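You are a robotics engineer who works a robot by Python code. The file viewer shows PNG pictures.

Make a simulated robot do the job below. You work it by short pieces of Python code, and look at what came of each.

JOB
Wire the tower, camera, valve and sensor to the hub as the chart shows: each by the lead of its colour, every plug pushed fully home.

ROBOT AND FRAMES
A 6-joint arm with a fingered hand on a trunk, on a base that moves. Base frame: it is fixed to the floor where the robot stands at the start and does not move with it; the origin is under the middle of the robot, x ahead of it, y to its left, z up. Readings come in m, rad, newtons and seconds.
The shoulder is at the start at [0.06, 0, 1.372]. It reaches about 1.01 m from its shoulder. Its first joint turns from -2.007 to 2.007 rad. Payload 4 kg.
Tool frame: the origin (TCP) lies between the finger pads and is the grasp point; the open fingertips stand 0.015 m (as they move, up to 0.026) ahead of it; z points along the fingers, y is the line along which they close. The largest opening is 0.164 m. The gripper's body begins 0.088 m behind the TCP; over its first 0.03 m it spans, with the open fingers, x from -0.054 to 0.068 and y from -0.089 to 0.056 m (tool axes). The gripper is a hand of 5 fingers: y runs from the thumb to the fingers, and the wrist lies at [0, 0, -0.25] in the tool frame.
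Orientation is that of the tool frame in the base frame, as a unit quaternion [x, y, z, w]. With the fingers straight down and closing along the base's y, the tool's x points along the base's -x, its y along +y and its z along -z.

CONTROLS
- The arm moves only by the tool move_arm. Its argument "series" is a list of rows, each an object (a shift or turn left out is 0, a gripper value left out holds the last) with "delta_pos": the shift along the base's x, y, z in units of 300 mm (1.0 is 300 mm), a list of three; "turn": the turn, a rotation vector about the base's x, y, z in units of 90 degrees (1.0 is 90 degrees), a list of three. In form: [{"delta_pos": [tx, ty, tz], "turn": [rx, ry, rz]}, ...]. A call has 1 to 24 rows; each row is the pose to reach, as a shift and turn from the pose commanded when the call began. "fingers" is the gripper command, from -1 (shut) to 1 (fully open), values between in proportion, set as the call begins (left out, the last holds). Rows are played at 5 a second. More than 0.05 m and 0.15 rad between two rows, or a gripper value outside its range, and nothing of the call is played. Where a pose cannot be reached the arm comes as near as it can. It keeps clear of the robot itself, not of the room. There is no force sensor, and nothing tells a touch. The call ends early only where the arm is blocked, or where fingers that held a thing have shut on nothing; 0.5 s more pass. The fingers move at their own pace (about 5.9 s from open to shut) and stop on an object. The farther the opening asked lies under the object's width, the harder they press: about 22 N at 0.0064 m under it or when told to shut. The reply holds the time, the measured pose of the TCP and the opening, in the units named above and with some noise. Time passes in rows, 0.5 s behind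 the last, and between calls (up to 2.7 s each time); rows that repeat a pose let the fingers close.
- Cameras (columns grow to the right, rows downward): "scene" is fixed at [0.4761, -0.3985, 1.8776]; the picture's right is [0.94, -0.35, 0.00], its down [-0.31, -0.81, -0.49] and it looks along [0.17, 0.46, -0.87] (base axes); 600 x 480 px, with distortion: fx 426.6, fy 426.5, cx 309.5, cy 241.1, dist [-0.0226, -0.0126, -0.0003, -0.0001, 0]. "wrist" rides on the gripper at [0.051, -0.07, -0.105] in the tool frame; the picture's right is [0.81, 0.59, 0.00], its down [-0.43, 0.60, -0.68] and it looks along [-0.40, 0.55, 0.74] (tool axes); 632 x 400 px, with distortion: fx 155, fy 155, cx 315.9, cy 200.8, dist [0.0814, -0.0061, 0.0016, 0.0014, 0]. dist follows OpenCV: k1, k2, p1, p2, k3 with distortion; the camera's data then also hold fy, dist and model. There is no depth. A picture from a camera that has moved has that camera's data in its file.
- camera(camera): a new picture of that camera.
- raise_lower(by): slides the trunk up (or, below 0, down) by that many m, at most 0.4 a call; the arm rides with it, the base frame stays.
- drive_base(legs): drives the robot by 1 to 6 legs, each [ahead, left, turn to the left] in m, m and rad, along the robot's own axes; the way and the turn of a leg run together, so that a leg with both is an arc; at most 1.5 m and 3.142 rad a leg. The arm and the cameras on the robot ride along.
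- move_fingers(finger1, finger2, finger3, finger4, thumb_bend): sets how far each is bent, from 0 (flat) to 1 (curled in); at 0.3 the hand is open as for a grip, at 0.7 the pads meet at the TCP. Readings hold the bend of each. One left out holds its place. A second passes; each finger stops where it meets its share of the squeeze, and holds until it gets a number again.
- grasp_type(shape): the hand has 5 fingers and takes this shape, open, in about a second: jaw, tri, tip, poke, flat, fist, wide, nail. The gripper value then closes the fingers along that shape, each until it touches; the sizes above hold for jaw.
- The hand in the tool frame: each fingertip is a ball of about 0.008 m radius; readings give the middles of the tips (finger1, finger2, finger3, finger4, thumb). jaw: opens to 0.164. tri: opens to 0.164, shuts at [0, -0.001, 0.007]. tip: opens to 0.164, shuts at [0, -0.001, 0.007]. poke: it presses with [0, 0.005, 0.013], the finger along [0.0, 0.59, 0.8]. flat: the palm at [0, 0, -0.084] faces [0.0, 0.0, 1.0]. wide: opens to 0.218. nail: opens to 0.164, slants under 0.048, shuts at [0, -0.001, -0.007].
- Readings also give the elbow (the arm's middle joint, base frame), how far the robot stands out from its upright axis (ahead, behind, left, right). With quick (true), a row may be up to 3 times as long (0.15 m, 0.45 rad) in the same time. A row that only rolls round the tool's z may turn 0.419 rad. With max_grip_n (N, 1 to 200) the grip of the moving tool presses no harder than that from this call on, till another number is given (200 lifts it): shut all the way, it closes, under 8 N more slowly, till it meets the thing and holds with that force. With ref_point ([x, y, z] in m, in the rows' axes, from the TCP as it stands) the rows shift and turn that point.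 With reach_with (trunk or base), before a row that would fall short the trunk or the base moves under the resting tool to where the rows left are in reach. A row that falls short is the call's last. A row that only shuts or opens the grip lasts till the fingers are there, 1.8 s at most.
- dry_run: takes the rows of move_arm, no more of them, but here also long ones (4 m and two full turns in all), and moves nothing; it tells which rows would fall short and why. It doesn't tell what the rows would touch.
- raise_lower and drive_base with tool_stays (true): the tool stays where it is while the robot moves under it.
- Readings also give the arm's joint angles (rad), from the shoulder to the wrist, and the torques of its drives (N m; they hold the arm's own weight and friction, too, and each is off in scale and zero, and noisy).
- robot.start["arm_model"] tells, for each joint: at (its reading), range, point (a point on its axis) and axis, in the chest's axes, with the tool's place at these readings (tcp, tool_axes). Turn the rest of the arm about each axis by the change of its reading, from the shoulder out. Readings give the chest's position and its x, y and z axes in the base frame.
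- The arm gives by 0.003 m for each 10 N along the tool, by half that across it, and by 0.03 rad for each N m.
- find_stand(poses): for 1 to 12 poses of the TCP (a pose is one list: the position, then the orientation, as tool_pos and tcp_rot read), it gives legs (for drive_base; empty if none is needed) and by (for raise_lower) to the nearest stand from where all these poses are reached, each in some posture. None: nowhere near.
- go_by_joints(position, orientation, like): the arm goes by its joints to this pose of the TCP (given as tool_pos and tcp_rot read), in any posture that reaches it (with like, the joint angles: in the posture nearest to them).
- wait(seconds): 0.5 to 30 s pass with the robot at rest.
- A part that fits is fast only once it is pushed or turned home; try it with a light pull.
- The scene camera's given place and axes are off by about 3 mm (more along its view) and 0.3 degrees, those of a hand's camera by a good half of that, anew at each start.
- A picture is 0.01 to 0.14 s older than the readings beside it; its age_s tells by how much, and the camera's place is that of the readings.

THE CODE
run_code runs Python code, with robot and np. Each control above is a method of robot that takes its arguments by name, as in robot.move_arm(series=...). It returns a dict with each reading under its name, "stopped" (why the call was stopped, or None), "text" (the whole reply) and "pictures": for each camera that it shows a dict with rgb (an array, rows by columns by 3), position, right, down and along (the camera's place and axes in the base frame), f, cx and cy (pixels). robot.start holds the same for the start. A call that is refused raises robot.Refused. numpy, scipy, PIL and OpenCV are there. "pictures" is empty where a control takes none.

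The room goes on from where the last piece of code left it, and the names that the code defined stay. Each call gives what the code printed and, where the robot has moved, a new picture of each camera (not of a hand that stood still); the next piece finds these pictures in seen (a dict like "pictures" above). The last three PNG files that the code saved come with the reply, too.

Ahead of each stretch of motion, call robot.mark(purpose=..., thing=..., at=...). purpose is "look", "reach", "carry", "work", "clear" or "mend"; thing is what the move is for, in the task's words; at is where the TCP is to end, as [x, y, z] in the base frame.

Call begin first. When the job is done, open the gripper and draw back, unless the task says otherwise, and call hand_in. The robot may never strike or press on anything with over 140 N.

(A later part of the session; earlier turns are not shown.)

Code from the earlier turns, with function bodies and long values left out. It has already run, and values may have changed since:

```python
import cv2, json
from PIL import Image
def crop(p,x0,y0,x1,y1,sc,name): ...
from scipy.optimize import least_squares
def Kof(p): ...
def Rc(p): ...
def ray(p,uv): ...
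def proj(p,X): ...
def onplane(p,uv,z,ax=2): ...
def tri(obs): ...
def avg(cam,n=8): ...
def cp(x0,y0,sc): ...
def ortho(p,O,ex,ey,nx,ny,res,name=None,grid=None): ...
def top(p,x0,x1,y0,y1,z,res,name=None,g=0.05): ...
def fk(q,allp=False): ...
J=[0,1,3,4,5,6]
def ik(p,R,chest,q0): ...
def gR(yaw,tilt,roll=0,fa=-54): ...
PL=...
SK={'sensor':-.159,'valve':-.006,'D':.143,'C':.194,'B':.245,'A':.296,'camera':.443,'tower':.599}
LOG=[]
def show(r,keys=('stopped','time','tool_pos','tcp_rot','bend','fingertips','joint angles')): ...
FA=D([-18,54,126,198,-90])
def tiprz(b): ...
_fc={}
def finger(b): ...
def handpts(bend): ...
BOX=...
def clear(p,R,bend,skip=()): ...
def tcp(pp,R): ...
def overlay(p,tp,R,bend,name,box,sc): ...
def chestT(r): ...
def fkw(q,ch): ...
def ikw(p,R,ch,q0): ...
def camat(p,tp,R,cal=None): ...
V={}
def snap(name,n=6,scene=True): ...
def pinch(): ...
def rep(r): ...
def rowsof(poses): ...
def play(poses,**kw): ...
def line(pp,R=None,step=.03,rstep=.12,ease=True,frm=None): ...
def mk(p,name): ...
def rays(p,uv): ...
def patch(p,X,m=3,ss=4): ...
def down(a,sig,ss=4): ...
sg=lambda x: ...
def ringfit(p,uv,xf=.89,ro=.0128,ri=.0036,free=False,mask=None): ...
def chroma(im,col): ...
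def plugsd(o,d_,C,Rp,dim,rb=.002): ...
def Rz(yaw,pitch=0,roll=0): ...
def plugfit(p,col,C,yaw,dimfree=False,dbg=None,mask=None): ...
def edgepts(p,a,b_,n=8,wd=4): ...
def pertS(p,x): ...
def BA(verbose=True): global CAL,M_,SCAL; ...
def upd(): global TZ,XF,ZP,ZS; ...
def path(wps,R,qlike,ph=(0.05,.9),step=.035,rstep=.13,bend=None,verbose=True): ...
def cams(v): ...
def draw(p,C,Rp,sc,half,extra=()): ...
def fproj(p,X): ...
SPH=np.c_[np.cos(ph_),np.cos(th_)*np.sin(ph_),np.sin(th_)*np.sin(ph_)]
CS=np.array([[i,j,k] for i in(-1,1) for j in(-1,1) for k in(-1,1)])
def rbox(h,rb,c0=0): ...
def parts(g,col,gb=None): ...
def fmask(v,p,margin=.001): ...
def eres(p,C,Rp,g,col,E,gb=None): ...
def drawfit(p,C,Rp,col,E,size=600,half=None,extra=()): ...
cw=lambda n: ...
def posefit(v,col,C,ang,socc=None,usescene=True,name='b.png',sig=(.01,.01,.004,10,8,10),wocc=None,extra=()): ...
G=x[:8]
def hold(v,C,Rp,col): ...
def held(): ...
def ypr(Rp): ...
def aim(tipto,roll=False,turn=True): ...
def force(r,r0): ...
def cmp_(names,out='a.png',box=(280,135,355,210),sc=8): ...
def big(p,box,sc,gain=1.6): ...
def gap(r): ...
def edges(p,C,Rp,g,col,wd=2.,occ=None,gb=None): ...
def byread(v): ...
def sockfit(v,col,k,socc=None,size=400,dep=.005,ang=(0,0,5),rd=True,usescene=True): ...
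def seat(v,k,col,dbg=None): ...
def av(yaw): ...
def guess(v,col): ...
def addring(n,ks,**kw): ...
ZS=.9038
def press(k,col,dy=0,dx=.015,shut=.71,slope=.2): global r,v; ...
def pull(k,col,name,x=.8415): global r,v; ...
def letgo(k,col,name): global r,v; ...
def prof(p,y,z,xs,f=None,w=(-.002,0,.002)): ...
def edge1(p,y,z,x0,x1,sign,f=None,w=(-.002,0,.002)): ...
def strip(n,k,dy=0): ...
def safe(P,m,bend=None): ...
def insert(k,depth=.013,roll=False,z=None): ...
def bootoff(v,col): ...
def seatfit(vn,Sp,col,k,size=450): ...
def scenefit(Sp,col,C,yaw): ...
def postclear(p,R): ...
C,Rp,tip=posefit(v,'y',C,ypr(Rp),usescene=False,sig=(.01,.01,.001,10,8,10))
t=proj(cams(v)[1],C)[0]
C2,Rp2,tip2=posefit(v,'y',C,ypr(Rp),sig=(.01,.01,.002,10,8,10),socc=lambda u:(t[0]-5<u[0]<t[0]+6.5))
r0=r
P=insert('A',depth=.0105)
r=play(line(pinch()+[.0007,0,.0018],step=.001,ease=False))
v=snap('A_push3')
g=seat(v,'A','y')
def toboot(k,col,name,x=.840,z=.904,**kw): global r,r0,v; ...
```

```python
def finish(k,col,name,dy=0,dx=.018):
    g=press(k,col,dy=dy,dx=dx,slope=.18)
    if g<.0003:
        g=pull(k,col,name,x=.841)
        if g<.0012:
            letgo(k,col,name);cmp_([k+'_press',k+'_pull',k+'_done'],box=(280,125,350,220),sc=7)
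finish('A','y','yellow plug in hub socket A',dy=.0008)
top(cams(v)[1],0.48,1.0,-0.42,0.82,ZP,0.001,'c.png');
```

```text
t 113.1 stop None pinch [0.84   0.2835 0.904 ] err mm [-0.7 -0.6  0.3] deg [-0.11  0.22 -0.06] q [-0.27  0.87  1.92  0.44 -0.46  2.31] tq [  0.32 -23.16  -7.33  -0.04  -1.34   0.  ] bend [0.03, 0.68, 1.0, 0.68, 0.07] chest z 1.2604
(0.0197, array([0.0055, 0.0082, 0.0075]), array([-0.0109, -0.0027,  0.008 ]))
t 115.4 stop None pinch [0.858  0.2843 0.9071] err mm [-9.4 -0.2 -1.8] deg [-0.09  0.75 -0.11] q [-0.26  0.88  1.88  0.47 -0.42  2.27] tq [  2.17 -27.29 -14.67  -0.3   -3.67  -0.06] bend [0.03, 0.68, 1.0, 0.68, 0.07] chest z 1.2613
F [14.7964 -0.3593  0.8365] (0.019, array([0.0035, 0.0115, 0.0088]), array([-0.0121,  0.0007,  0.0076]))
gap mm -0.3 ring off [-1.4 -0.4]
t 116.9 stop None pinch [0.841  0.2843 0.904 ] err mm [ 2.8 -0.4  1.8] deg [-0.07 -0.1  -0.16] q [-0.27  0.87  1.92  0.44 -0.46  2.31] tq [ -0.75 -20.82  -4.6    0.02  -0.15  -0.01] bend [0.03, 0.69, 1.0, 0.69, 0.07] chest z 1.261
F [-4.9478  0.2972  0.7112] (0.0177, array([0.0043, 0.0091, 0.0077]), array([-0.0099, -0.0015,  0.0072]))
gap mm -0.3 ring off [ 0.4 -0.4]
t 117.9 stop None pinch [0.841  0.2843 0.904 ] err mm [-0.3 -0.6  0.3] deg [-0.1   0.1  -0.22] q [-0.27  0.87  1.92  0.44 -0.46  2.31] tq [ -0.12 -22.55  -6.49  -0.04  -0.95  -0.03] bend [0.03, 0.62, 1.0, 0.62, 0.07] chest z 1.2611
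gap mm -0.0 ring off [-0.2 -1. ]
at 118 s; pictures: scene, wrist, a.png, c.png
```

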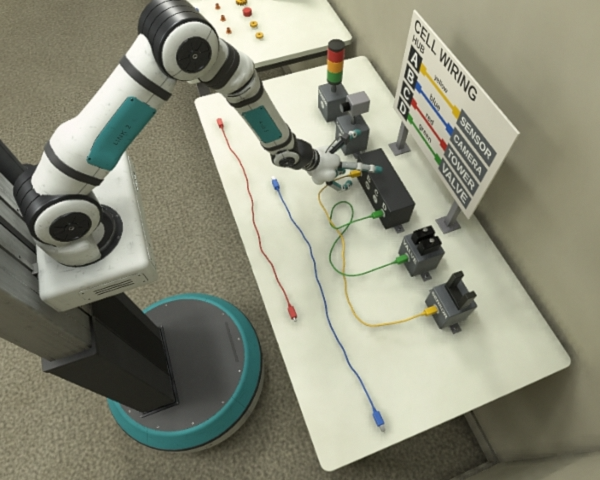

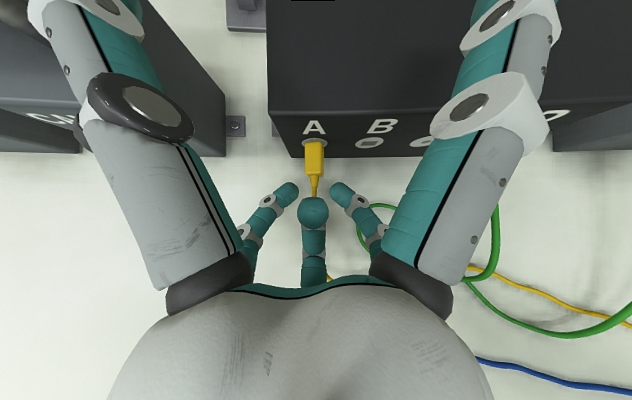

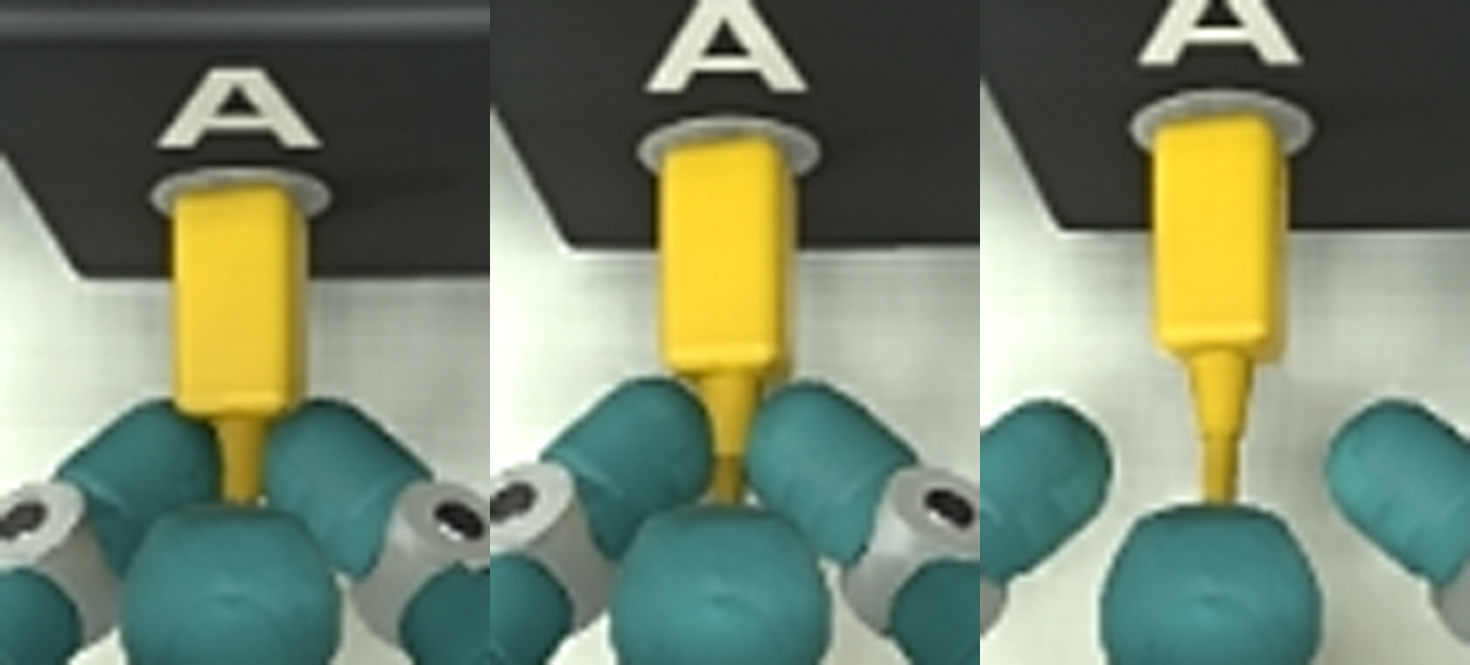

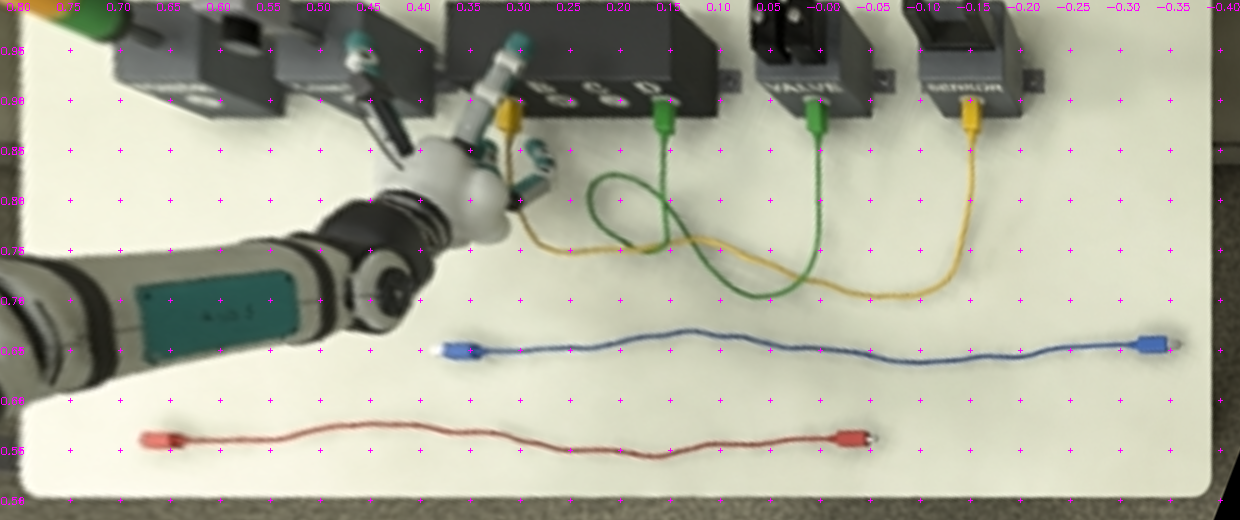

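```python
def addplug(k): BOX['plug'+k]=([XF-.04,SK[k]-.009,ZS-.009],[XF,SK[k]+.009,ZS+.009])
for k in('D','valve','sensor'): addplug(k)
Cb,yaw=scenefit(v['S'],'b',np.array(PL['bF']),90)
P=safe(path([[.822,.285,.955],[.72,.31,.965],Cb+[0,-.022,.036]],gR(90,45),[0,.9,0,1.9,1.3,.85,-.2],verbose=False,step=.035,ph=(.15,.92)),.012)
addplug('A')
robot.mark(purpose='reach',thing='blue lead: plug for the camera',at=tcp(Cb,gR(90,45)).tolist())
r=play(P)
v=snap('bF_hover');C,Rp,tip=posefit(v,'b',Cb,[90,0,0],usescene=False,sig=(.01,.01,.0005,10,2,2))
Image.fromarray(np.hstack([big(v,(290,135,340,200),12,1.1),big(V['yN_down'],(520,100,590,165),12,1.2)])).save('a.png')
p=cams(V['yF_hover2'])[0];p2=cams(V['yF_fold'])[0]
Image.fromarray(np.hstack([ortho(p,[XF,SK['camera']+.02,ZS+.02],[0,-1,0],[0,0,-1],500,500,.00008),ortho(p2,[XF,SK['B']+.02,ZS+.02],[0,-1,0],[0,0,-1],500,500,.00008)])).save('c.png')
```

```text
scene b [ 0.6491  0.3551 90.3478] 0.068
17 rows; end [ 0.01  0.85  2.01  1.29  0.83 -0.24] min clear (0.0347, 'lens', 'f5_17') (0.0342, 'table', 'f2_17')
clearance (0.0347, 'lens', 'f5_17')
t 121.8 stop None pinch [0.6491 0.3331 0.9024] err mm [-1.1  0.2  1.3] deg [-0.01 -0.09  0.29] q [ 0.01  0.84  2.02  1.29  0.83 -0.25] tq [ -0.51 -20.97  -4.93   0.41   0.97  -0.04] bend [0.03, 0.62, 1.0, 0.62, 0.07] chest z 1.2611
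C [0.6503 0.3574 0.8665] ypr [90.4  3.  -0.1] sd [0.1 0.3 0.5 0.2 3.1 1.1] tip [0.6501 0.3864 0.868 ] C-pinch mm [  1.2  24.3 -35.9] rms 0.17
at 122 s; pictures: scene, wrist, b.png, a.png, c.png
```

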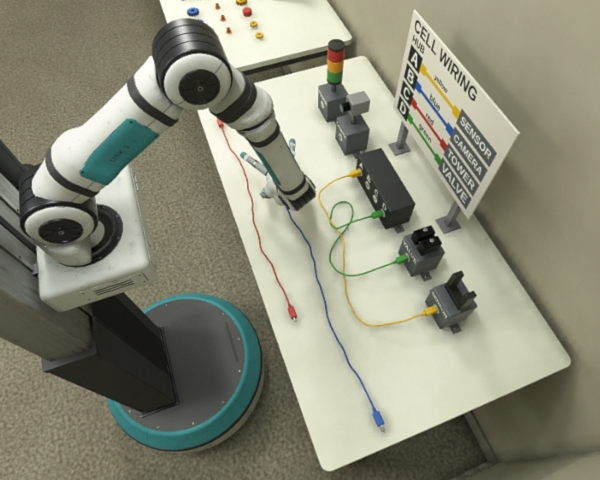

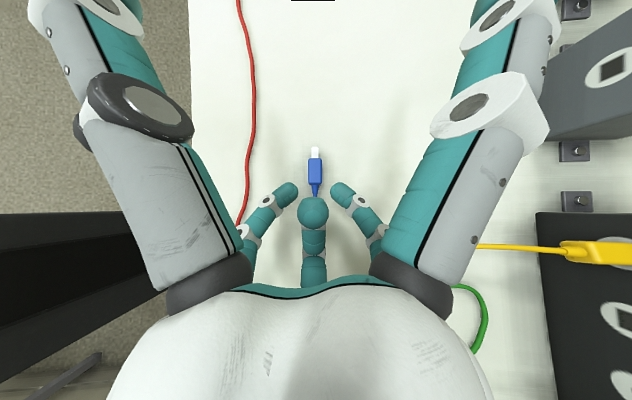

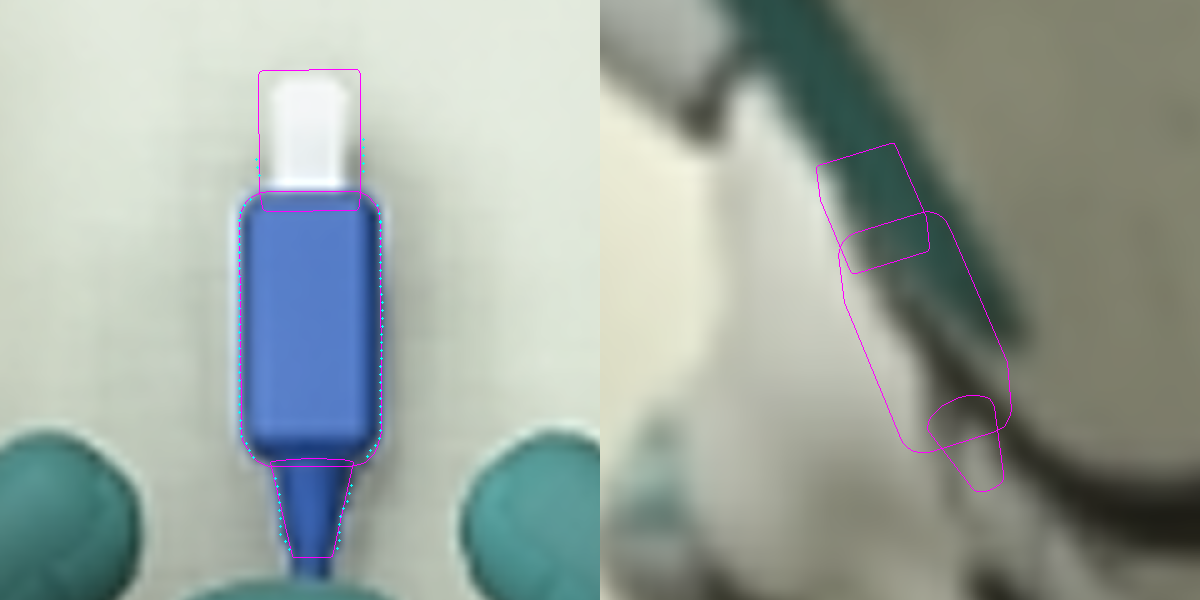

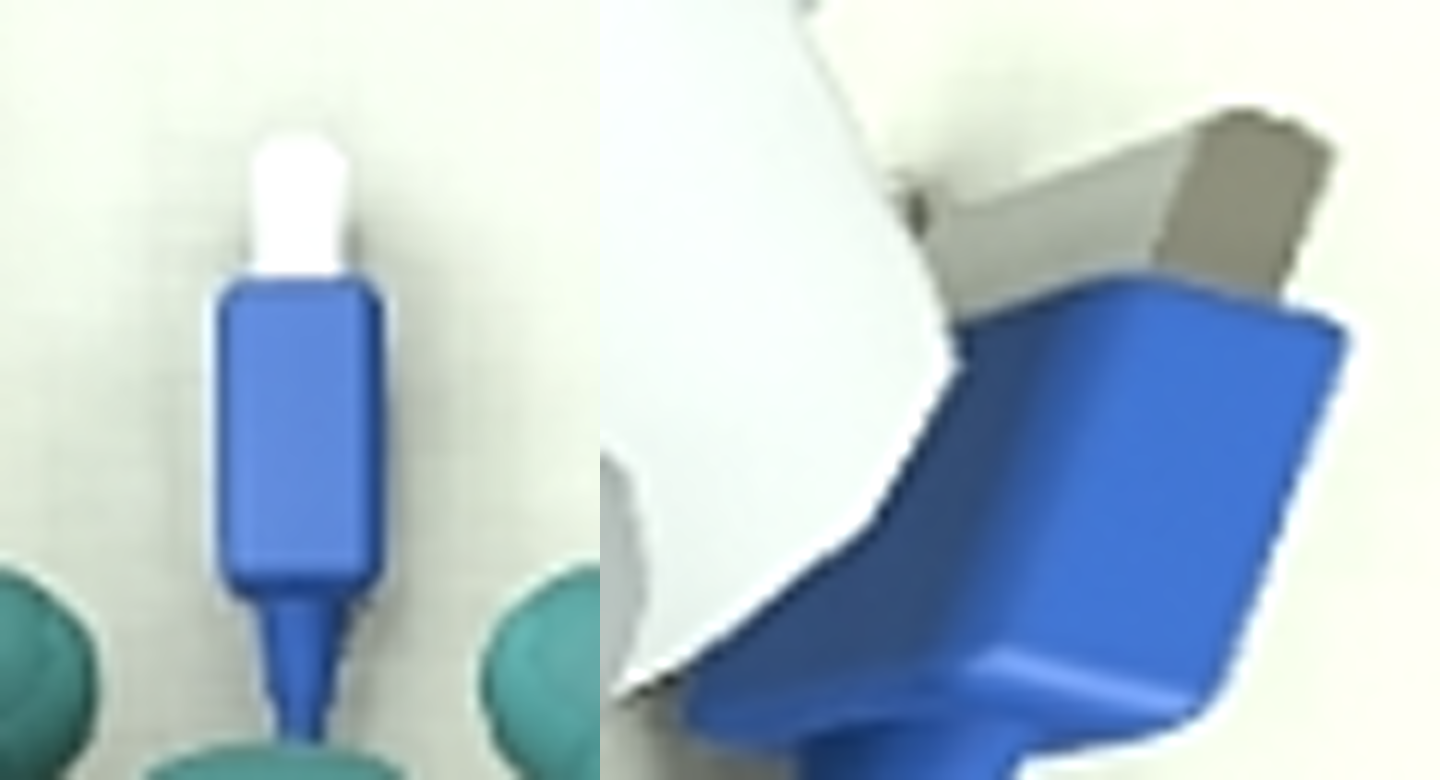

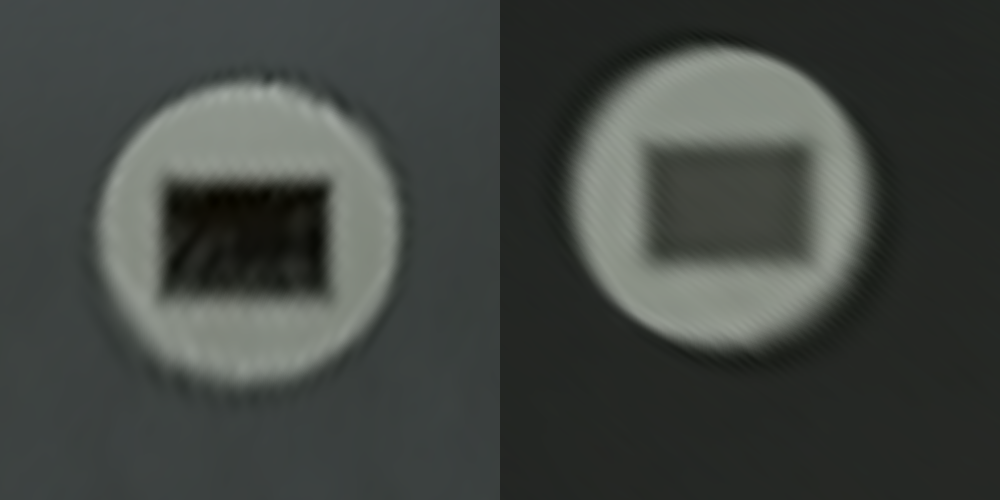

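```python
def wire(p,C,Rp,gb,size=600,half=None):
    u=proj(p,C+Rp@[.008,0,0])[0];half=half or 40;x0,y0=int(u[0]-half),int(u[1]-half);sc=size/(2*half)
    im=cv2.warpAffine(np.clip(p['rgb'],0,255).astype(np.uint8),np.array([[sc,0,(.5-x0)*sc-.5],[0,sc,(.5-y0)*sc-.5]]),(size,size),flags=cv2.INTER_CUBIC)
    T=lambda X:tuple(np.round((proj(p,X)[0]-[x0,y0]+.5)*sc-.5).astype(int).tolist())
    h=np.array([(gb[0]-.015)/2,gb[1]/2,gb[2]/2]);c0=np.array([(gb[0]+.015)/2,0,0])
    for i in range(8):
        for j in range(i):
            if np.abs(CS[i]-CS[j]).sum()==2: cv2.line(im,T(C+Rp@(c0+CS[i]*h)),T(C+Rp@(c0+CS[j]*h)),(255,0,255),1)
    return im
CbF,RbF=C.copy(),Rz(90.4)
C1,R1_,_=posefit(V['gN_down'],'b',np.r_[PL['bN'][:2],ZP],[-89.5,0,0],usescene=False,sig=(.01,.01,.0003,10,1,1),name=None)
C2,R2_,_=posefit(V['yN_down'],'b',np.r_[PL['bN'][:2],ZP],[-89.5,0,0],usescene=False,sig=(.01,.01,.0003,10,1,1),name=None,wocc=lambda q:q[0]<552 or q[1]<124)
C3,R3_,_=posefit(V['D_pre'],'b',np.r_[PL['bF'][:2],ZP],[90.3,0,0],usescene=False,sig=(.01,.01,.0003,10,1,1),name=None,wocc=lambda q:q[0]>115 or q[0]<63)
ims=[[wire(cams(V[n])[0],c_,R_,gb,480,45) for n,c_,R_ in(('gN_down',C1,R1_),('yN_down',C2,R2_),('D_pre',C3,R3_))] for gb in([.029,.008,.0117],[.029,.0117,.008])]
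Image.fromarray(np.vstack([np.hstack(i) for i in ims])).save('a.png')
```

```text
C [ 0.6579 -0.3228  0.8703] ypr [-90.4 -14.9   1.4] sd [0.4 1.3 0.8 0.2 0.4 0.5] tip [ 0.6578 -0.3508  0.8628] C-pinch mm [ -82.7 -233.4    0.9] rms 0.75
C [ 0.6536 -0.3339  0.8665] ypr [-89.7  -0.1   0.6] sd [0.4 0.3 0.3 0.7 0.5 0.8] tip [ 0.6538 -0.3629  0.8665] C-pinch mm [-181.  -102.7   -5.5] rms 0.17
C [0.6593 0.3403 0.8801] ypr [ 99.4 -13.9  -0.5] sd [1.1 1.5 1.2 0.4 0.2 0.9] tip [0.6547 0.368  0.8732] C-pinch mm [-165.7  203.6  -28.9] rms 1.41
at 122 s; pictures: a.png
```

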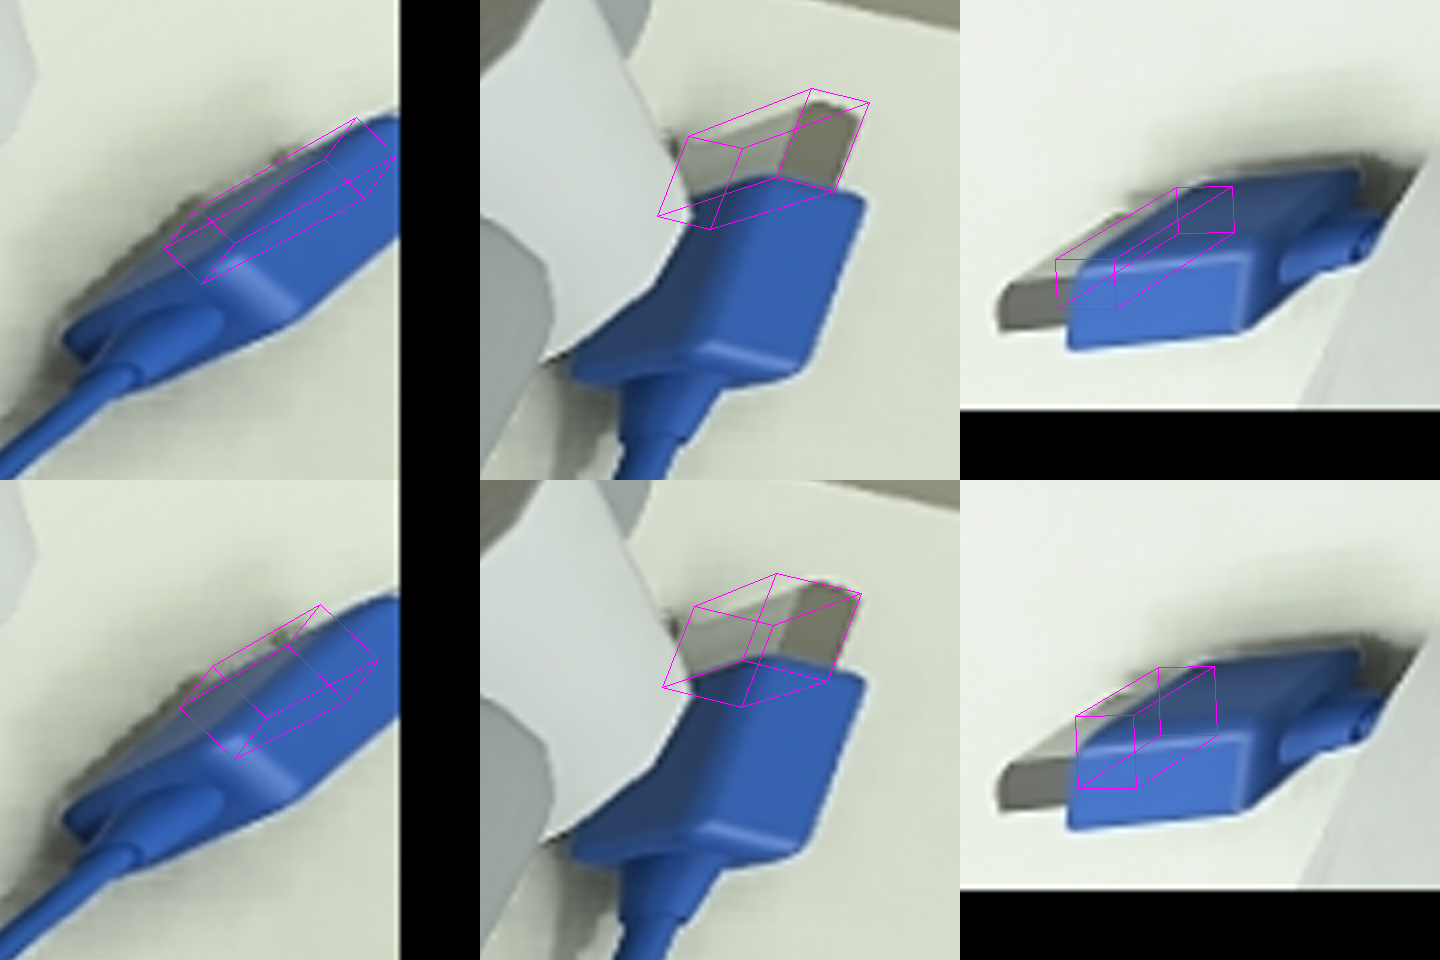

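```python
GB=np.array([.0283,.008,.0117])
def fjoint(b):
    L=np.array([.058,.035,.0275])
    def P(x):
        a=np.cumsum([x[0],-x[1],-.7*x[1]]);return np.vstack([[0,0],np.cumsum(np.c_[np.sin(a),np.cos(a)]*L[:,None],0)])+[.042,-.105]
    return P,least_squares(lambda x:P(x)[-1]-b,[.2,.6],bounds=([-1,0],[2,2])).x
Pf,j7=fjoint(np.array([.008,.007]));_,j1=fjoint(np.array([-.0204,-.0475]))
def tiprz(b):
    if b>.7: return tuple(Pf(j7+(j1-j7)*(b-.7)/.3)[-1])
    return np.interp(b,[0,.07,.3,.7],[.118,.118,.09,.008]),np.interp(b,[0,.07,.3,.7],[-.012,-.012,.007,.007])
_fc.clear();print([(b_,np.round(tiprz(b_),4)) for b_ in(.71,.73,.745,.76,.78,.8)])
def tipt(i,b):
    r_,z=tiprz(b);return np.array([r_*np.cos(FA[i]),r_*np.sin(FA[i]),z])
from scipy.optimize import brentq
ch=chestT(r)
for side,k in((1,'camera'),(-1,'camera'),(-1,'B')):
  for th in(40,45):
    for bd,extra in((.73,4),(.745,4),(.76,4)):
        iu,il=(1,3) if side>0 else (3,1)
        bo=brentq(lambda b_:np.linalg.norm(tipt(iu,bd)-tipt(il,b_))-.030,.4,.69)
        R0=gR(0,th);n=R0@(tipt(iu,bd)-tipt(il,bo));lean=np.degrees(np.arctan2(n[2],abs(n[1])));yw=np.degrees(np.arctan2(n[0],abs(n[1])))
        mid=(tipt(iu,bd)+tipt(il,bo))/2;bend=[0,0,1,0,0];bend[iu]=bd;bend[il]=bo;bend[4 if side>0 else 0]=.635
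        Rk=gR(0,th,side*lean);c1=clear(np.array([.6,0,ZP+.004])-Rk@mid,Rk,bend)[0]
        Rs=gR(0,th,-side*(90-lean-extra));tp=np.array([XF-.027,SK[k],ZS])-Rs@mid
        sols=[ikw(tp,Rs,ch,q0) for q0 in([0,1,0,1.7,1,-.8,1.5],[0,1,0,1.7,2.3,.9,0],[0,1,0,1.7,-.5,-.9,2.5])]
        print(k,side,th,bd,'open %.3f lean %.0f yaw %.0f'%(bo,lean,yw),'pick',c1,'\n    sock',clear(tp,Rs,bend)[:3],[np.round(q[J],2).tolist() for q,e_ in sols if e_<1e-3])
```

```text
[(0.71, array([0.0061, 0.0058])), (0.73, array([0.0024, 0.0033])), (0.745, array([-0.0002,  0.0012])), (0.76, array([-0.0027, -0.0011])), (0.78, array([-0.0058, -0.0042])), (0.8, array([-0.0086, -0.0076]))]
camera 1 40 0.73 open 0.604 lean 15 yaw 7 pick (0.004, 'table', 'f4_17') 
    sock [(0.001, 'camera', 'f5_17'), (0.0074, 'table', 'f4_5'), (0.0161, 'camhead', 'f1_17')] [[-0.75, 1.51, 0.86, 1.77, -1.4, 0.38], [-0.75, 1.51, 0.86, 1.77, -1.4, 0.38], [-0.75, 1.51, 0.86, 1.77, -1.4, 0.38]]
camera 1 40 0.745 open 0.595 lean 20 yaw 7 pick (0.0038, 'table', 'f2_11') 
    sock [(0.0004, 'camera', 'f5_17'), (0.0054, 'camhead', 'f1_17'), (0.0114, 'table', 'f4_11')] [[-0.74, 1.44, 0.95, 1.79, -1.33, 0.45], [-0.74, 1.44, 0.95, 1.79, -1.33, 0.45], [-0.74, 1.44, 0.95, 1.79, -1.33, 0.45]]
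camera 1 40 0.76 open 0.588 lean 25 yaw 6 pick (0.0001, 'table', 'f2_11') 
    sock [(-0.0062, 'camhead', 'f1_17'), (-0.0002, 'camera', 'f5_17'), (0.004, 'lens', 'f1_16')] [[-0.73, 1.38, 1.03, 1.81, -1.26, 0.52], [-0.73, 1.38, 1.03, 1.81, -1.26, 0.52], [-0.73, 1.38, 1.03, 1.81, -1.26, 0.52]]
camera 1 45 0.73 open 0.604 lean 16 yaw 6 pick (0.004, 'table', 'f4_17') 
    sock [(0.0022, 'camera', 'f5_17'), (0.0064, 'table', 'f4_5'), (0.0203, 'camhead', 'f1_17')] [[-0.75, 1.45, 1.0, 1.68, -1.34, 0.48], [-0.75, 1.45, 1.0, 1.68, -1.34, 0.48], [-0.75, 1.45, 1.0, 1.68, -1.34, 0.48]]
camera 1 45 0.745 open 0.595 lean 21 yaw 5 pick (0.0022, 'table', 'f2_11') 
    sock [(0.0015, 'camera', 'f5_17'), (0.0095, 'camhead', 'f1_17'), (0.0105, 'table', 'f4_5')] [[-0.74, 1.39, 1.07, 1.69, -1.28, 0.55], [-0.74, 1.39, 1.07, 1.69, -1.28, 0.55], [-0.74, 1.39, 1.07, 1.69, -1.28, 0.55]]
camera 1 45 0.76 open 0.588 lean 26 yaw 4 pick (-0.0013, 'table', 'f2_11') 
    sock [(-0.002, 'camhead', 'f1_17'), (0.0009, 'camera', 'f5_17'), (0.0053, 'lens', 'f1_17')] [[-0.73, 1.34, 1.14, 1.7, -1.21, 0.62], [-0.73, 1.34, 1.14, 1.7, -1.21, 0.62], [-0.73, 1.34, 1.14, 1.7, -1.21, 0.62]]
camera -1 40 0.73 open 0.604 lean 15 yaw 7 pick (0.004, 'table', 'f2_17') 
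    sock [(0.001, 'camera', 'f1_17'), (0.0074, 'table', 'f2_5'), (0.0161, 'camhead', 'f5_17')] [[-0.18, 1.19, 1.67, 2.4, 1.09, 0.92], [-0.18, 1.19, 1.67, 2.4, 1.09, 0.92]]
camera -1 40 0.745 open 0.595 lean 20 yaw 7 pick (0.0038, 'table', 'f4_11') 
    sock [(0.0004, 'camera', 'f1_17'), (0.0054, 'camhead', 'f5_17'), (0.0114, 'table', 'f2_11')] [[-0.2, 1.14, 1.69, 2.42, 1.01, 0.87], [-0.2, 1.14, 1.69, 2.42, 1.01, 0.87]]
camera -1 40 0.76 open 0.588 lean 25 yaw 6 pick (0.0001, 'table', 'f4_11') 
    sock [(-0.0062, 'camhead', 'f5_17'), (-0.0002, 'camera', 'f1_17'), (0.004, 'lens', 'f5_16')] [[-0.22, 1.1, 1.71, 2.44, 0.92, 0.82], [-0.22, 1.1, 1.71, 2.44, 0.92, 0.82]]
camera -1 45 0.73 open 0.604 lean 16 yaw 6 pick (0.004, 'table', 'f2_17') 
    sock [(0.0022, 'camera', 'f1_17'), (0.0064, 'table', 'f2_5'), (0.0203, 'camhead', 'f5_17')] [[-0.21, 1.18, 1.71, 2.55, 1.11, 0.84], [-0.21, 1.18, 1.71, 2.55, 1.11, 0.84]]
camera -1 45 0.745 open 0.595 lean 21 yaw 5 pick (0.0022, 'table', 'f4_11') 
    sock [(0.0015, 'camera', 'f1_17'), (0.0095, 'camhead', 'f5_17'), (0.0105, 'table', 'f2_5')] [[-0.23, 1.14, 1.73, 2.57, 1.04, 0.78], [-0.23, 1.14, 1.73, 2.57, 1.04, 0.78]]
camera -1 45 0.76 open 0.588 lean 26 yaw 4 pick (-0.0013, 'table', 'f4_11') 
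    sock [(-0.002, 'camhead', 'f5_17'), (0.0009, 'camera', 'f1_17'), (0.0053, 'lens', 'f5_17')] [[-0.25, 1.11, 1.74, 2.6, 0.96, 0.72], [-0.25, 1.11, 1.74, 2.6, 0.96, 0.72]]
B -1 40 0.73 open 0.604 lean 15 yaw 7 pick (0.004, 'table', 'f2_17') 
    sock [(-0.0034, 'plugD', 'f1_3'), (0.001, 'hub', 'f1_17'), (0.0074, 'table', 'f2_5')] [[0.22, 1.19, 1.65, 1.99, 1.18, 1.0], [0.22, 1.19, 1.65, 1.99, 1.18, 1.0]]
B -1 40 0.745 open 0.595 lean 20 yaw 7 pick (0.0038, 'table', 'f4_11') 
    sock [(0.0004, 'hub', 'f1_17'), (0.0051, 'plugD', 'f1_3'), (0.0114, 'table', 'f2_11')] [[0.2, 1.14, 1.69, 2.0, 1.1, 0.95], [0.2, 1.14, 1.69, 2.0, 1.1, 0.95]]
B -1 40 0.76 open 0.588 lean 25 yaw 6 pick (0.0001, 'table', 'f4_11') 
    sock [(-0.0002, 'hub', 'f1_17'), (0.0133, 'table', 'f2_11'), (0.0143, 'plugD', 'f1_3')] [[0.18, 1.1, 1.72, 2.02, 1.03, 0.9], [0.18, 1.1, 1.72, 2.02, 1.03, 0.9]]
B -1 45 0.73 open 0.604 lean 16 yaw 6 pick (0.004, 'table', 'f2_17') 
    sock [(0.0022, 'hub', 'f1_17'), (0.0023, 'plugD', 'f1_3'), (0.0064, 'table', 'f2_5')] [[0.19, 1.18, 1.71, 2.12, 1.19, 0.91], [0.19, 1.18, 1.71, 2.12, 1.19, 0.91]]
B -1 45 0.745 open 0.595 lean 21 yaw 5 pick (0.0022, 'table', 'f4_11') 
    sock [(0.0015, 'hub', 'f1_17'), (0.008, 'plugD', 'f1_4'), (0.0105, 'table', 'f2_5')] [[0.18, 1.14, 1.74, 2.14, 1.12, 0.86], [0.18, 1.14, 1.74, 2.14, 1.12, 0.86]]
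B -1 45 0.76 open 0.588 lean 26 yaw 4 pick (-0.0013, 'table', 'f4_11') 
    sock [(0.0009, 'hub', 'f1_17'), (0.0125, 'table', 'f2_11'), (0.0154, 'plugD', 'f1_4')] [[0.16, 1.1, 1.77, 2.17, 1.05, 0.8], [0.16, 1.1, 1.77, 2.17, 1.05, 0.8]]
at 122 s; pictures: none, as the robot has not moved
```

```python
import inspect
names=[k for k,v in globals().items() if callable(v) and hasattr(v,'__code__')]
v=snap('bF_h2')
Image.fromarray(np.clip(v['rgb'],0,255).astype(np.uint8)).resize((1264,800),Image.BICUBIC).save('a.png')
Image.fromarray(np.clip(v['S']['rgb'],0,255).astype(np.uint8)).resize((1200,960),Image.BICUBIC).save('c.png')
posefit(v,'b',CbF,[90.4,0,0])
```

```text
C [0.6505 0.3568 0.8691] ypr [89.8  1.7 -2. ] sd [0.  0.3 1.1 0.2 3.5 1. ] tip [0.6506 0.3851 0.8699] C-pinch mm [  1.4  23.7 -33.3] rms 0.58
at 122 s; pictures: a.png, c.png, b.png
```

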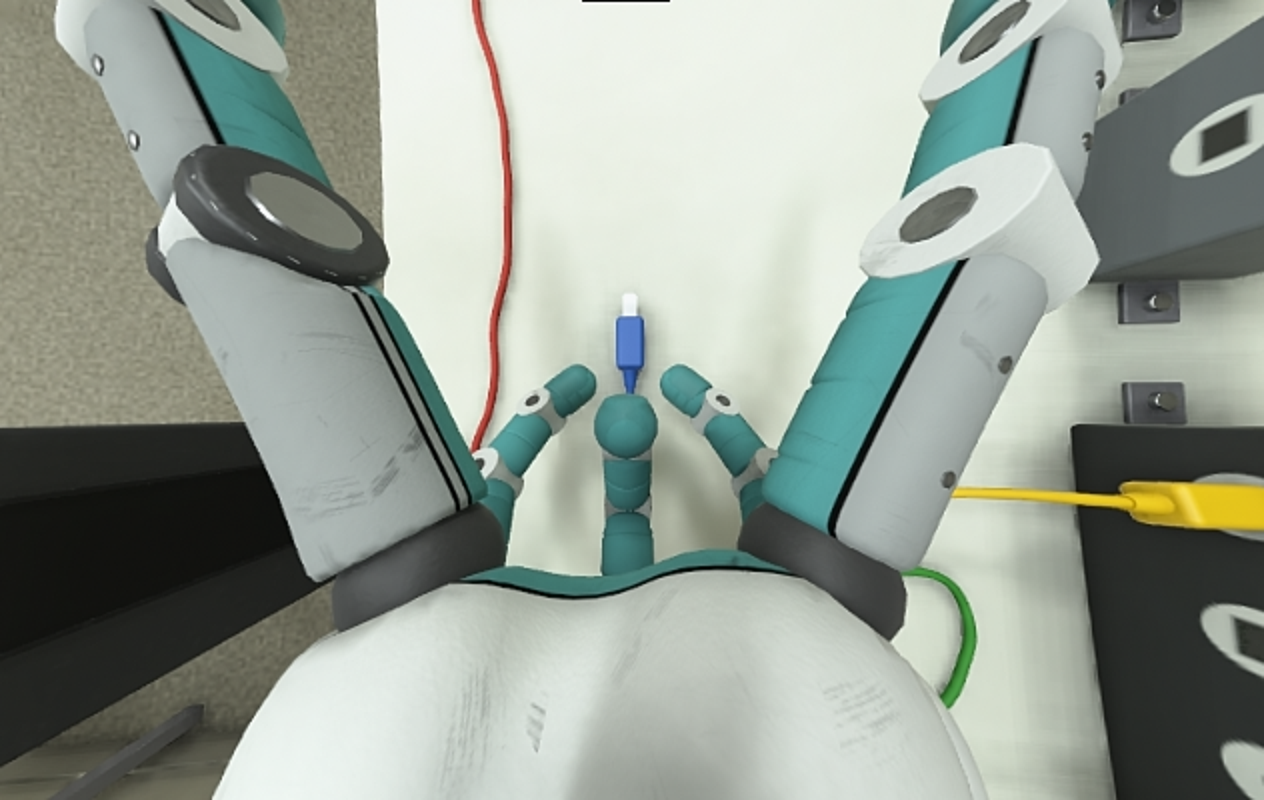

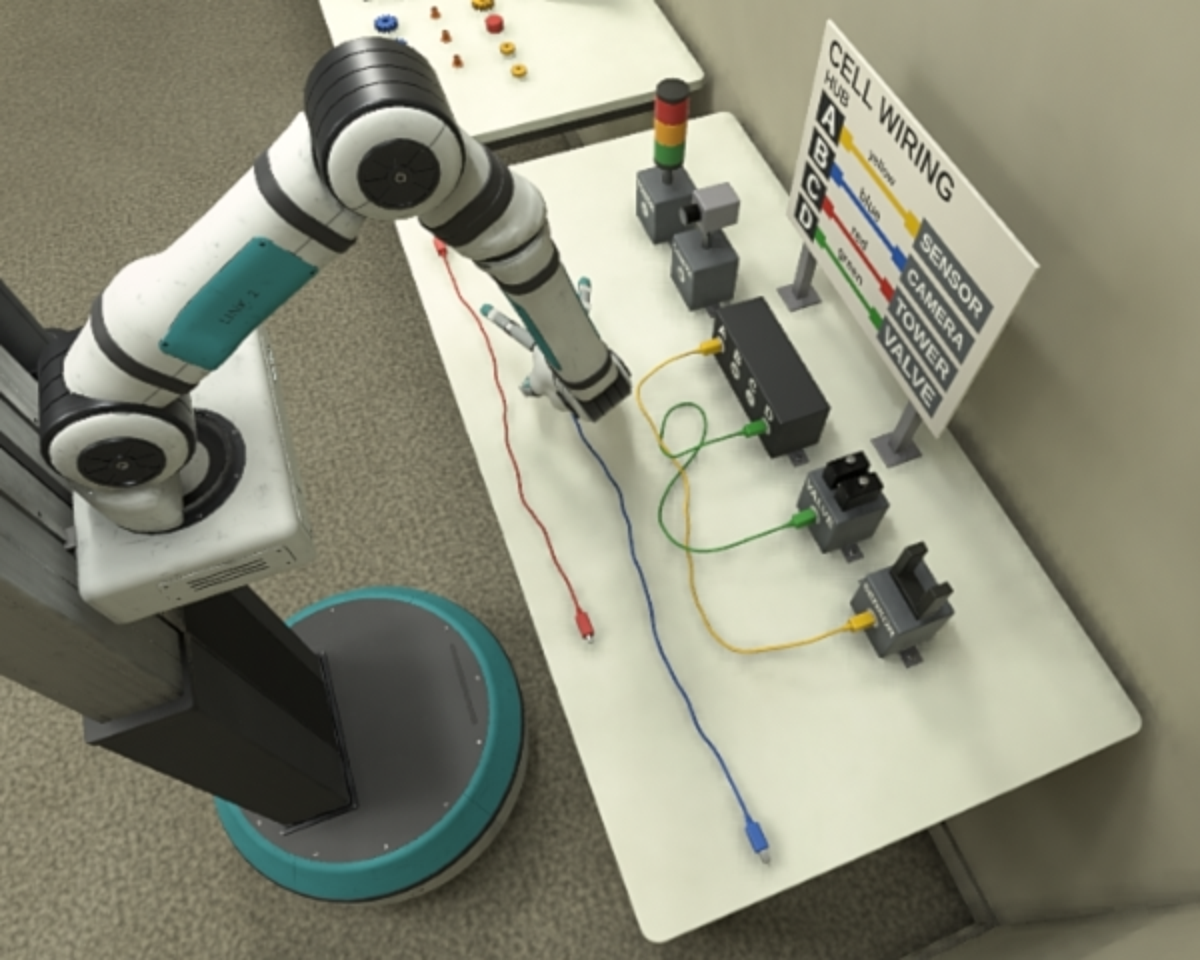

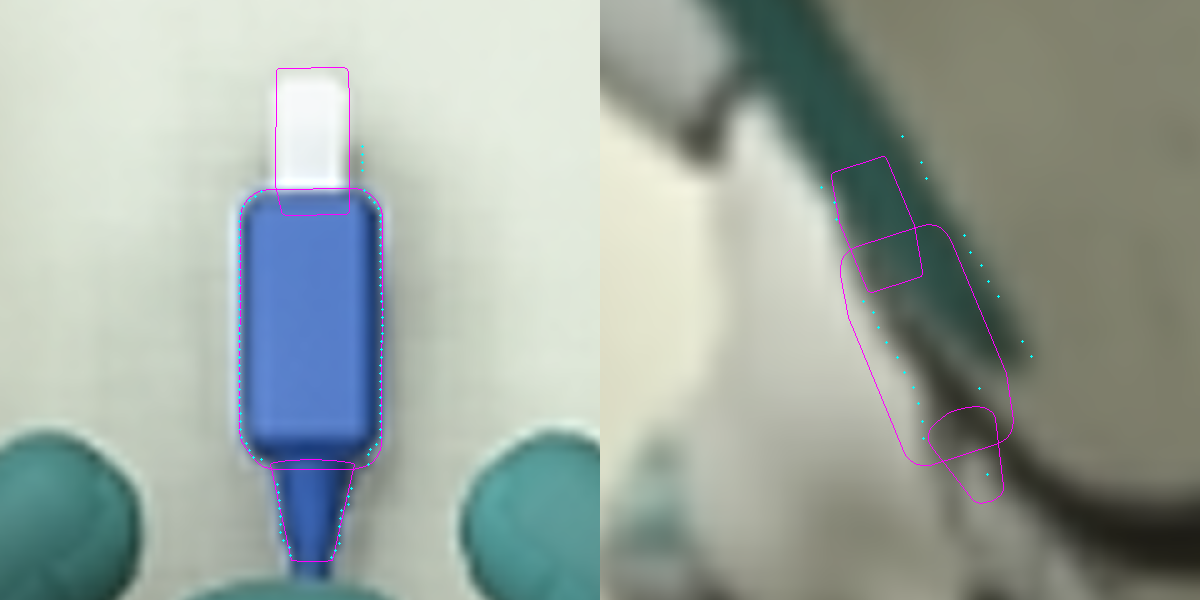

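```python
for b in (.54,.595,.622,.7,.72,.745,.76,.8,.9,1): print(b,np.round(tiprz(b),4))
def tipsW(R,bend): return np.array([R@tipt(i,b) for i,b in enumerate(bend)])
for tilt in (45,40):
  for bd in (.73,.745,.76):
    bo=brentq(lambda b:np.linalg.norm(tipt(1,bd)-tipt(3,b))-.031,.4,.7)
    T=tipsW(gR(0,tilt),[0,bd,1,bo,.64]);d_=T[3]-T[1];print(tilt,bd,round(bo,3),'d',np.round(d_*1e3,1),'roll',np.degrees(np.arctan2(-d_[2],d_[1])).round(1),'yaw',np.degrees(np.arctan2(-d_[0],np.hypot(d_[1],d_[2]))).round(1),'mid',np.round((T[3]+T[1])/2*1e3,1),'thumb',np.round(T[4]*1e3,1))
def preview(tp,R,bend,C,Rp,k,name=None):
    p=cams({**V['bF_h2'],'tp':tp,'R':R})[0]
    return p
print(LOG[-1]['fingertips'])
```

```text
0.54 [0.0408 0.007 ]
0.595 [0.0295 0.007 ]
0.622 [0.024 0.007]
0.7 [0.008 0.007]
0.72 [0.0042 0.0046]
0.745 [-0.0002  0.0012]
0.76 [-0.0027 -0.0011]
0.8 [-0.0086 -0.0076]
0.9 [-0.0184 -0.0268]
1 [-0.0204 -0.0475]
45 0.73 0.599 d [-3.1 29.7 -8.4] roll 15.8 yaw 5.8 mid [ 0.2 12.5 -7. ] thumb [16.6 11.9  6.7]
45 0.745 0.59 d [ -2.6  28.9 -10.8] roll 20.5 yaw 4.8 mid [-0.4 14.6 -6.2] thumb [16.6 11.9  6.7]
45 0.76 0.583 d [ -1.9  27.9 -13.3] roll 25.4 yaw 3.5 mid [-1.1 16.5 -5.3] thumb [16.6 11.9  6.7]
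40 0.73 0.599 d [-3.8 29.7 -8.1] roll 15.3 yaw 7.1 mid [-0.4 12.5 -7. ] thumb [17.1 11.9  5.2]
40 0.745 0.59 d [ -3.5  28.9 -10.6] roll 20.1 yaw 6.6 mid [-1.  14.6 -6.2] thumb [17.1 11.9  5.2]
40 0.76 0.583 d [ -3.   27.9 -13.1] roll 25.0 yaw 5.6 mid [-1.6 16.5 -5.2] thumb [17.1 11.9  5.2]
[[0.1114, -0.0357, -0.0101], [0.0145, 0.0188, 0.0072], [0.0121, -0.0164, -0.0478], [-0.0232, -0.0086, 0.0069], [-0.0005, -0.1192, -0.0124]]
at 122 s; pictures: none, as the robot has not moved
```

```python
def gframe(side,bd,tilt):
    i,j=(1,3) if side>0 else (3,1)
    bo=brentq(lambda b:np.linalg.norm(tipt(i,bd)-tipt(j,b))-.031,.4,.7);b=[0,0,1,0,0];b[i]=bd;b[j]=bo
    y=tipt(3,b[3])-tipt(1,b[1]);y/=np.linalg.norm(y);x=gR(0,tilt).T@[1,0,0];x=x-y*(x@y);x/=np.linalg.norm(x)
    return (tipt(3,b[3])+tipt(1,b[1]))/2,np.c_[x,y,np.cross(x,y)],b
def render(p,tp,R,bend,C,Rp,k,col='b',half=70,size=600,cen=None):
    u=proj(p,C+Rp[:,0]*.02 if cen is None else cen)[0];x0,y0=u-half;sc=size/(2*half);im=np.full((size,size,3),90,np.uint8)
    T=lambda X:np.round((fproj(p,np.atleast_2d(X))-[x0,y0])*sc).astype(np.int32)
    O=np.array([XF,SK[k],ZS]);an=np.linspace(0,6.28,30)
    cv2.fillPoly(im,[T(O+.0123*np.c_[0*an,np.cos(an),np.sin(an)])],(220,220,220));cv2.fillPoly(im,[T(O+np.array([[0,1,1],[0,1,-1],[0,-1,-1],[0,-1,1]])*[0,.00665,.00475])],(20,20,20))
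    items=[]
    for X,c in zip(parts(G,col),[(60,90,220),(255,255,255),(30,50,150)]):
        X=C+X@Rp.T;items.append((np.linalg.norm(X.mean(0)-p['position']),cv2.convexHull(T(X)),c))
    P,N=handpts(bend)
    for q,n in zip(P,N):
        if n[0]!='f' and p['f']<200: continue
        X=tp+R@q[:3];d_=X-p['position']
        if d_@p['along']/np.linalg.norm(d_)<.6: continue
        items.append((np.linalg.norm(d_),cv2.convexHull(T(X+np.vstack([SPH,-SPH])*q[3])),(30,100+25*(int(n[1]) if n[0]=='f' else 5),140)))
    for d_,h,c in sorted(items,key=lambda t:-t[0]): cv2.fillPoly(im,[h],c)
    return im
rows=[]
for tilt,bd in ((45,.745),(40,.76)):
    M,Rg,b=gframe(1,bd,tilt)
    R=Rz(90.4)@Rg.T;mid=np.array([*CbF[:2],ZP+.003])-av(90.4)*.007;tp=mid-R@M
    bo=list(b);bo[3]-=.04;print('pick',b,clear(tp,R,bo)[:2],'open tip z',(tp+R@tipt(3,bo[3]))[2])
    R=Rz(0,0,-90)@Rg.T;Rp=Rz(0,0,-90);ims=[]
    for gp,th in ((.035,0),(.02,.64),(.02,1),(.0047,.64),(.0047,.8),(.0047,1)):
        C=np.array([XF-gp-.015,SK['camera'],ZS]);mid=C+Rp@[-.007,0,.003];tp=mid-R@M;bb=list(b);bb[4]=th
        print(gp,th,clear(tp,R,bb)[:4])
        if gp>.01: ims.append(render(camat(V['bF_h2'],tp,R),tp,R,bb,C,Rp,'camera',size=400))
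        if gp==.02 and th==.64: imS=render(cams(V['bF_h2'])[1],tp,R,bb,C,Rp,'camera',size=400,half=25)
    rows.append(np.hstack(ims+[imS]))
Image.fromarray(np.vstack(rows)).save('a.png')
```

```text
pick [0, 0.745, 1, 0.5897995733153274, 0] [(0.0013, 'table', 'f2_11'), (0.1027, 'plugA', 'body-0.11')] open tip z 0.870460141131467
0.035 0 [(0.0003, 'tower', 'f5_16'), (0.0036, 'table', 'f4_5'), (0.0275, 'lens', 'f1_17'), (0.0291, 'camhead', 'f1_17')]
0.02 0.64 [(0.0036, 'table', 'f4_5'), (0.0177, 'camera', 'f5_17'), (0.0218, 'camhead', 'f1_17'), (0.0275, 'lens', 'f1_17')]
0.02 1 [(0.0036, 'table', 'f4_5'), (0.0218, 'camhead', 'f1_17'), (0.0275, 'lens', 'f1_17'), (0.034, 'camera', 'f4_17')]
0.0047 0.64 [(0.0024, 'camera', 'f5_17'), (0.0036, 'table', 'f4_5'), (0.0205, 'camhead', 'f1_17'), (0.0275, 'lens', 'f1_17')]
0.0047 0.8 [(0.0036, 'table', 'f4_5'), (0.0187, 'camera', 'f4_17'), (0.0205, 'camhead', 'f1_17'), (0.0275, 'lens', 'f1_17')]
0.0047 1 [(0.0036, 'table', 'f4_5'), (0.0187, 'camera', 'f4_17'), (0.0205, 'camhead', 'f1_17'), (0.0275, 'lens', 'f1_17')]
pick [0, 0.76, 1, 0.5827062964516496, 0] [(-0.0007, 'table', 'f2_11'), (0.0926, 'plugA', 'body-0.12')] open tip z 0.871226711349448
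0.035 0 [(0.0036, 'tower', 'f5_14'), (0.0087, 'table', 'f4_5'), (0.0123, 'lens', 'f1_17'), (0.0145, 'camhead', 'f1_17')]
0.02 0.64 [(0.0056, 'camhead', 'f1_17'), (0.0087, 'table', 'f4_5'), (0.0123, 'lens', 'f1_17'), (0.0163, 'camera', 'f5_17')]
0.02 1 [(0.0056, 'camhead', 'f1_17'), (0.0087, 'table', 'f4_5'), (0.0123, 'lens', 'f1_17'), (0.0282, 'post', 'f1_17')]
0.0047 0.64 [(0.001, 'camera', 'f5_17'), (0.0053, 'camhead', 'f1_17'), (0.0087, 'table', 'f4_5'), (0.0123, 'lens', 'f1_17')]
0.0047 0.8 [(0.0053, 'camhead', 'f1_17'), (0.0087, 'table', 'f4_5'), (0.0123, 'lens', 'f1_17'), (0.0187, 'camera', 'f4_17')]
0.0047 1 [(0.0053, 'camhead', 'f1_17'), (0.0087, 'table', 'f4_5'), (0.0123, 'lens', 'f1_17'), (0.0187, 'camera', 'f4_17')]
at 122 s; pictures: a.png
```

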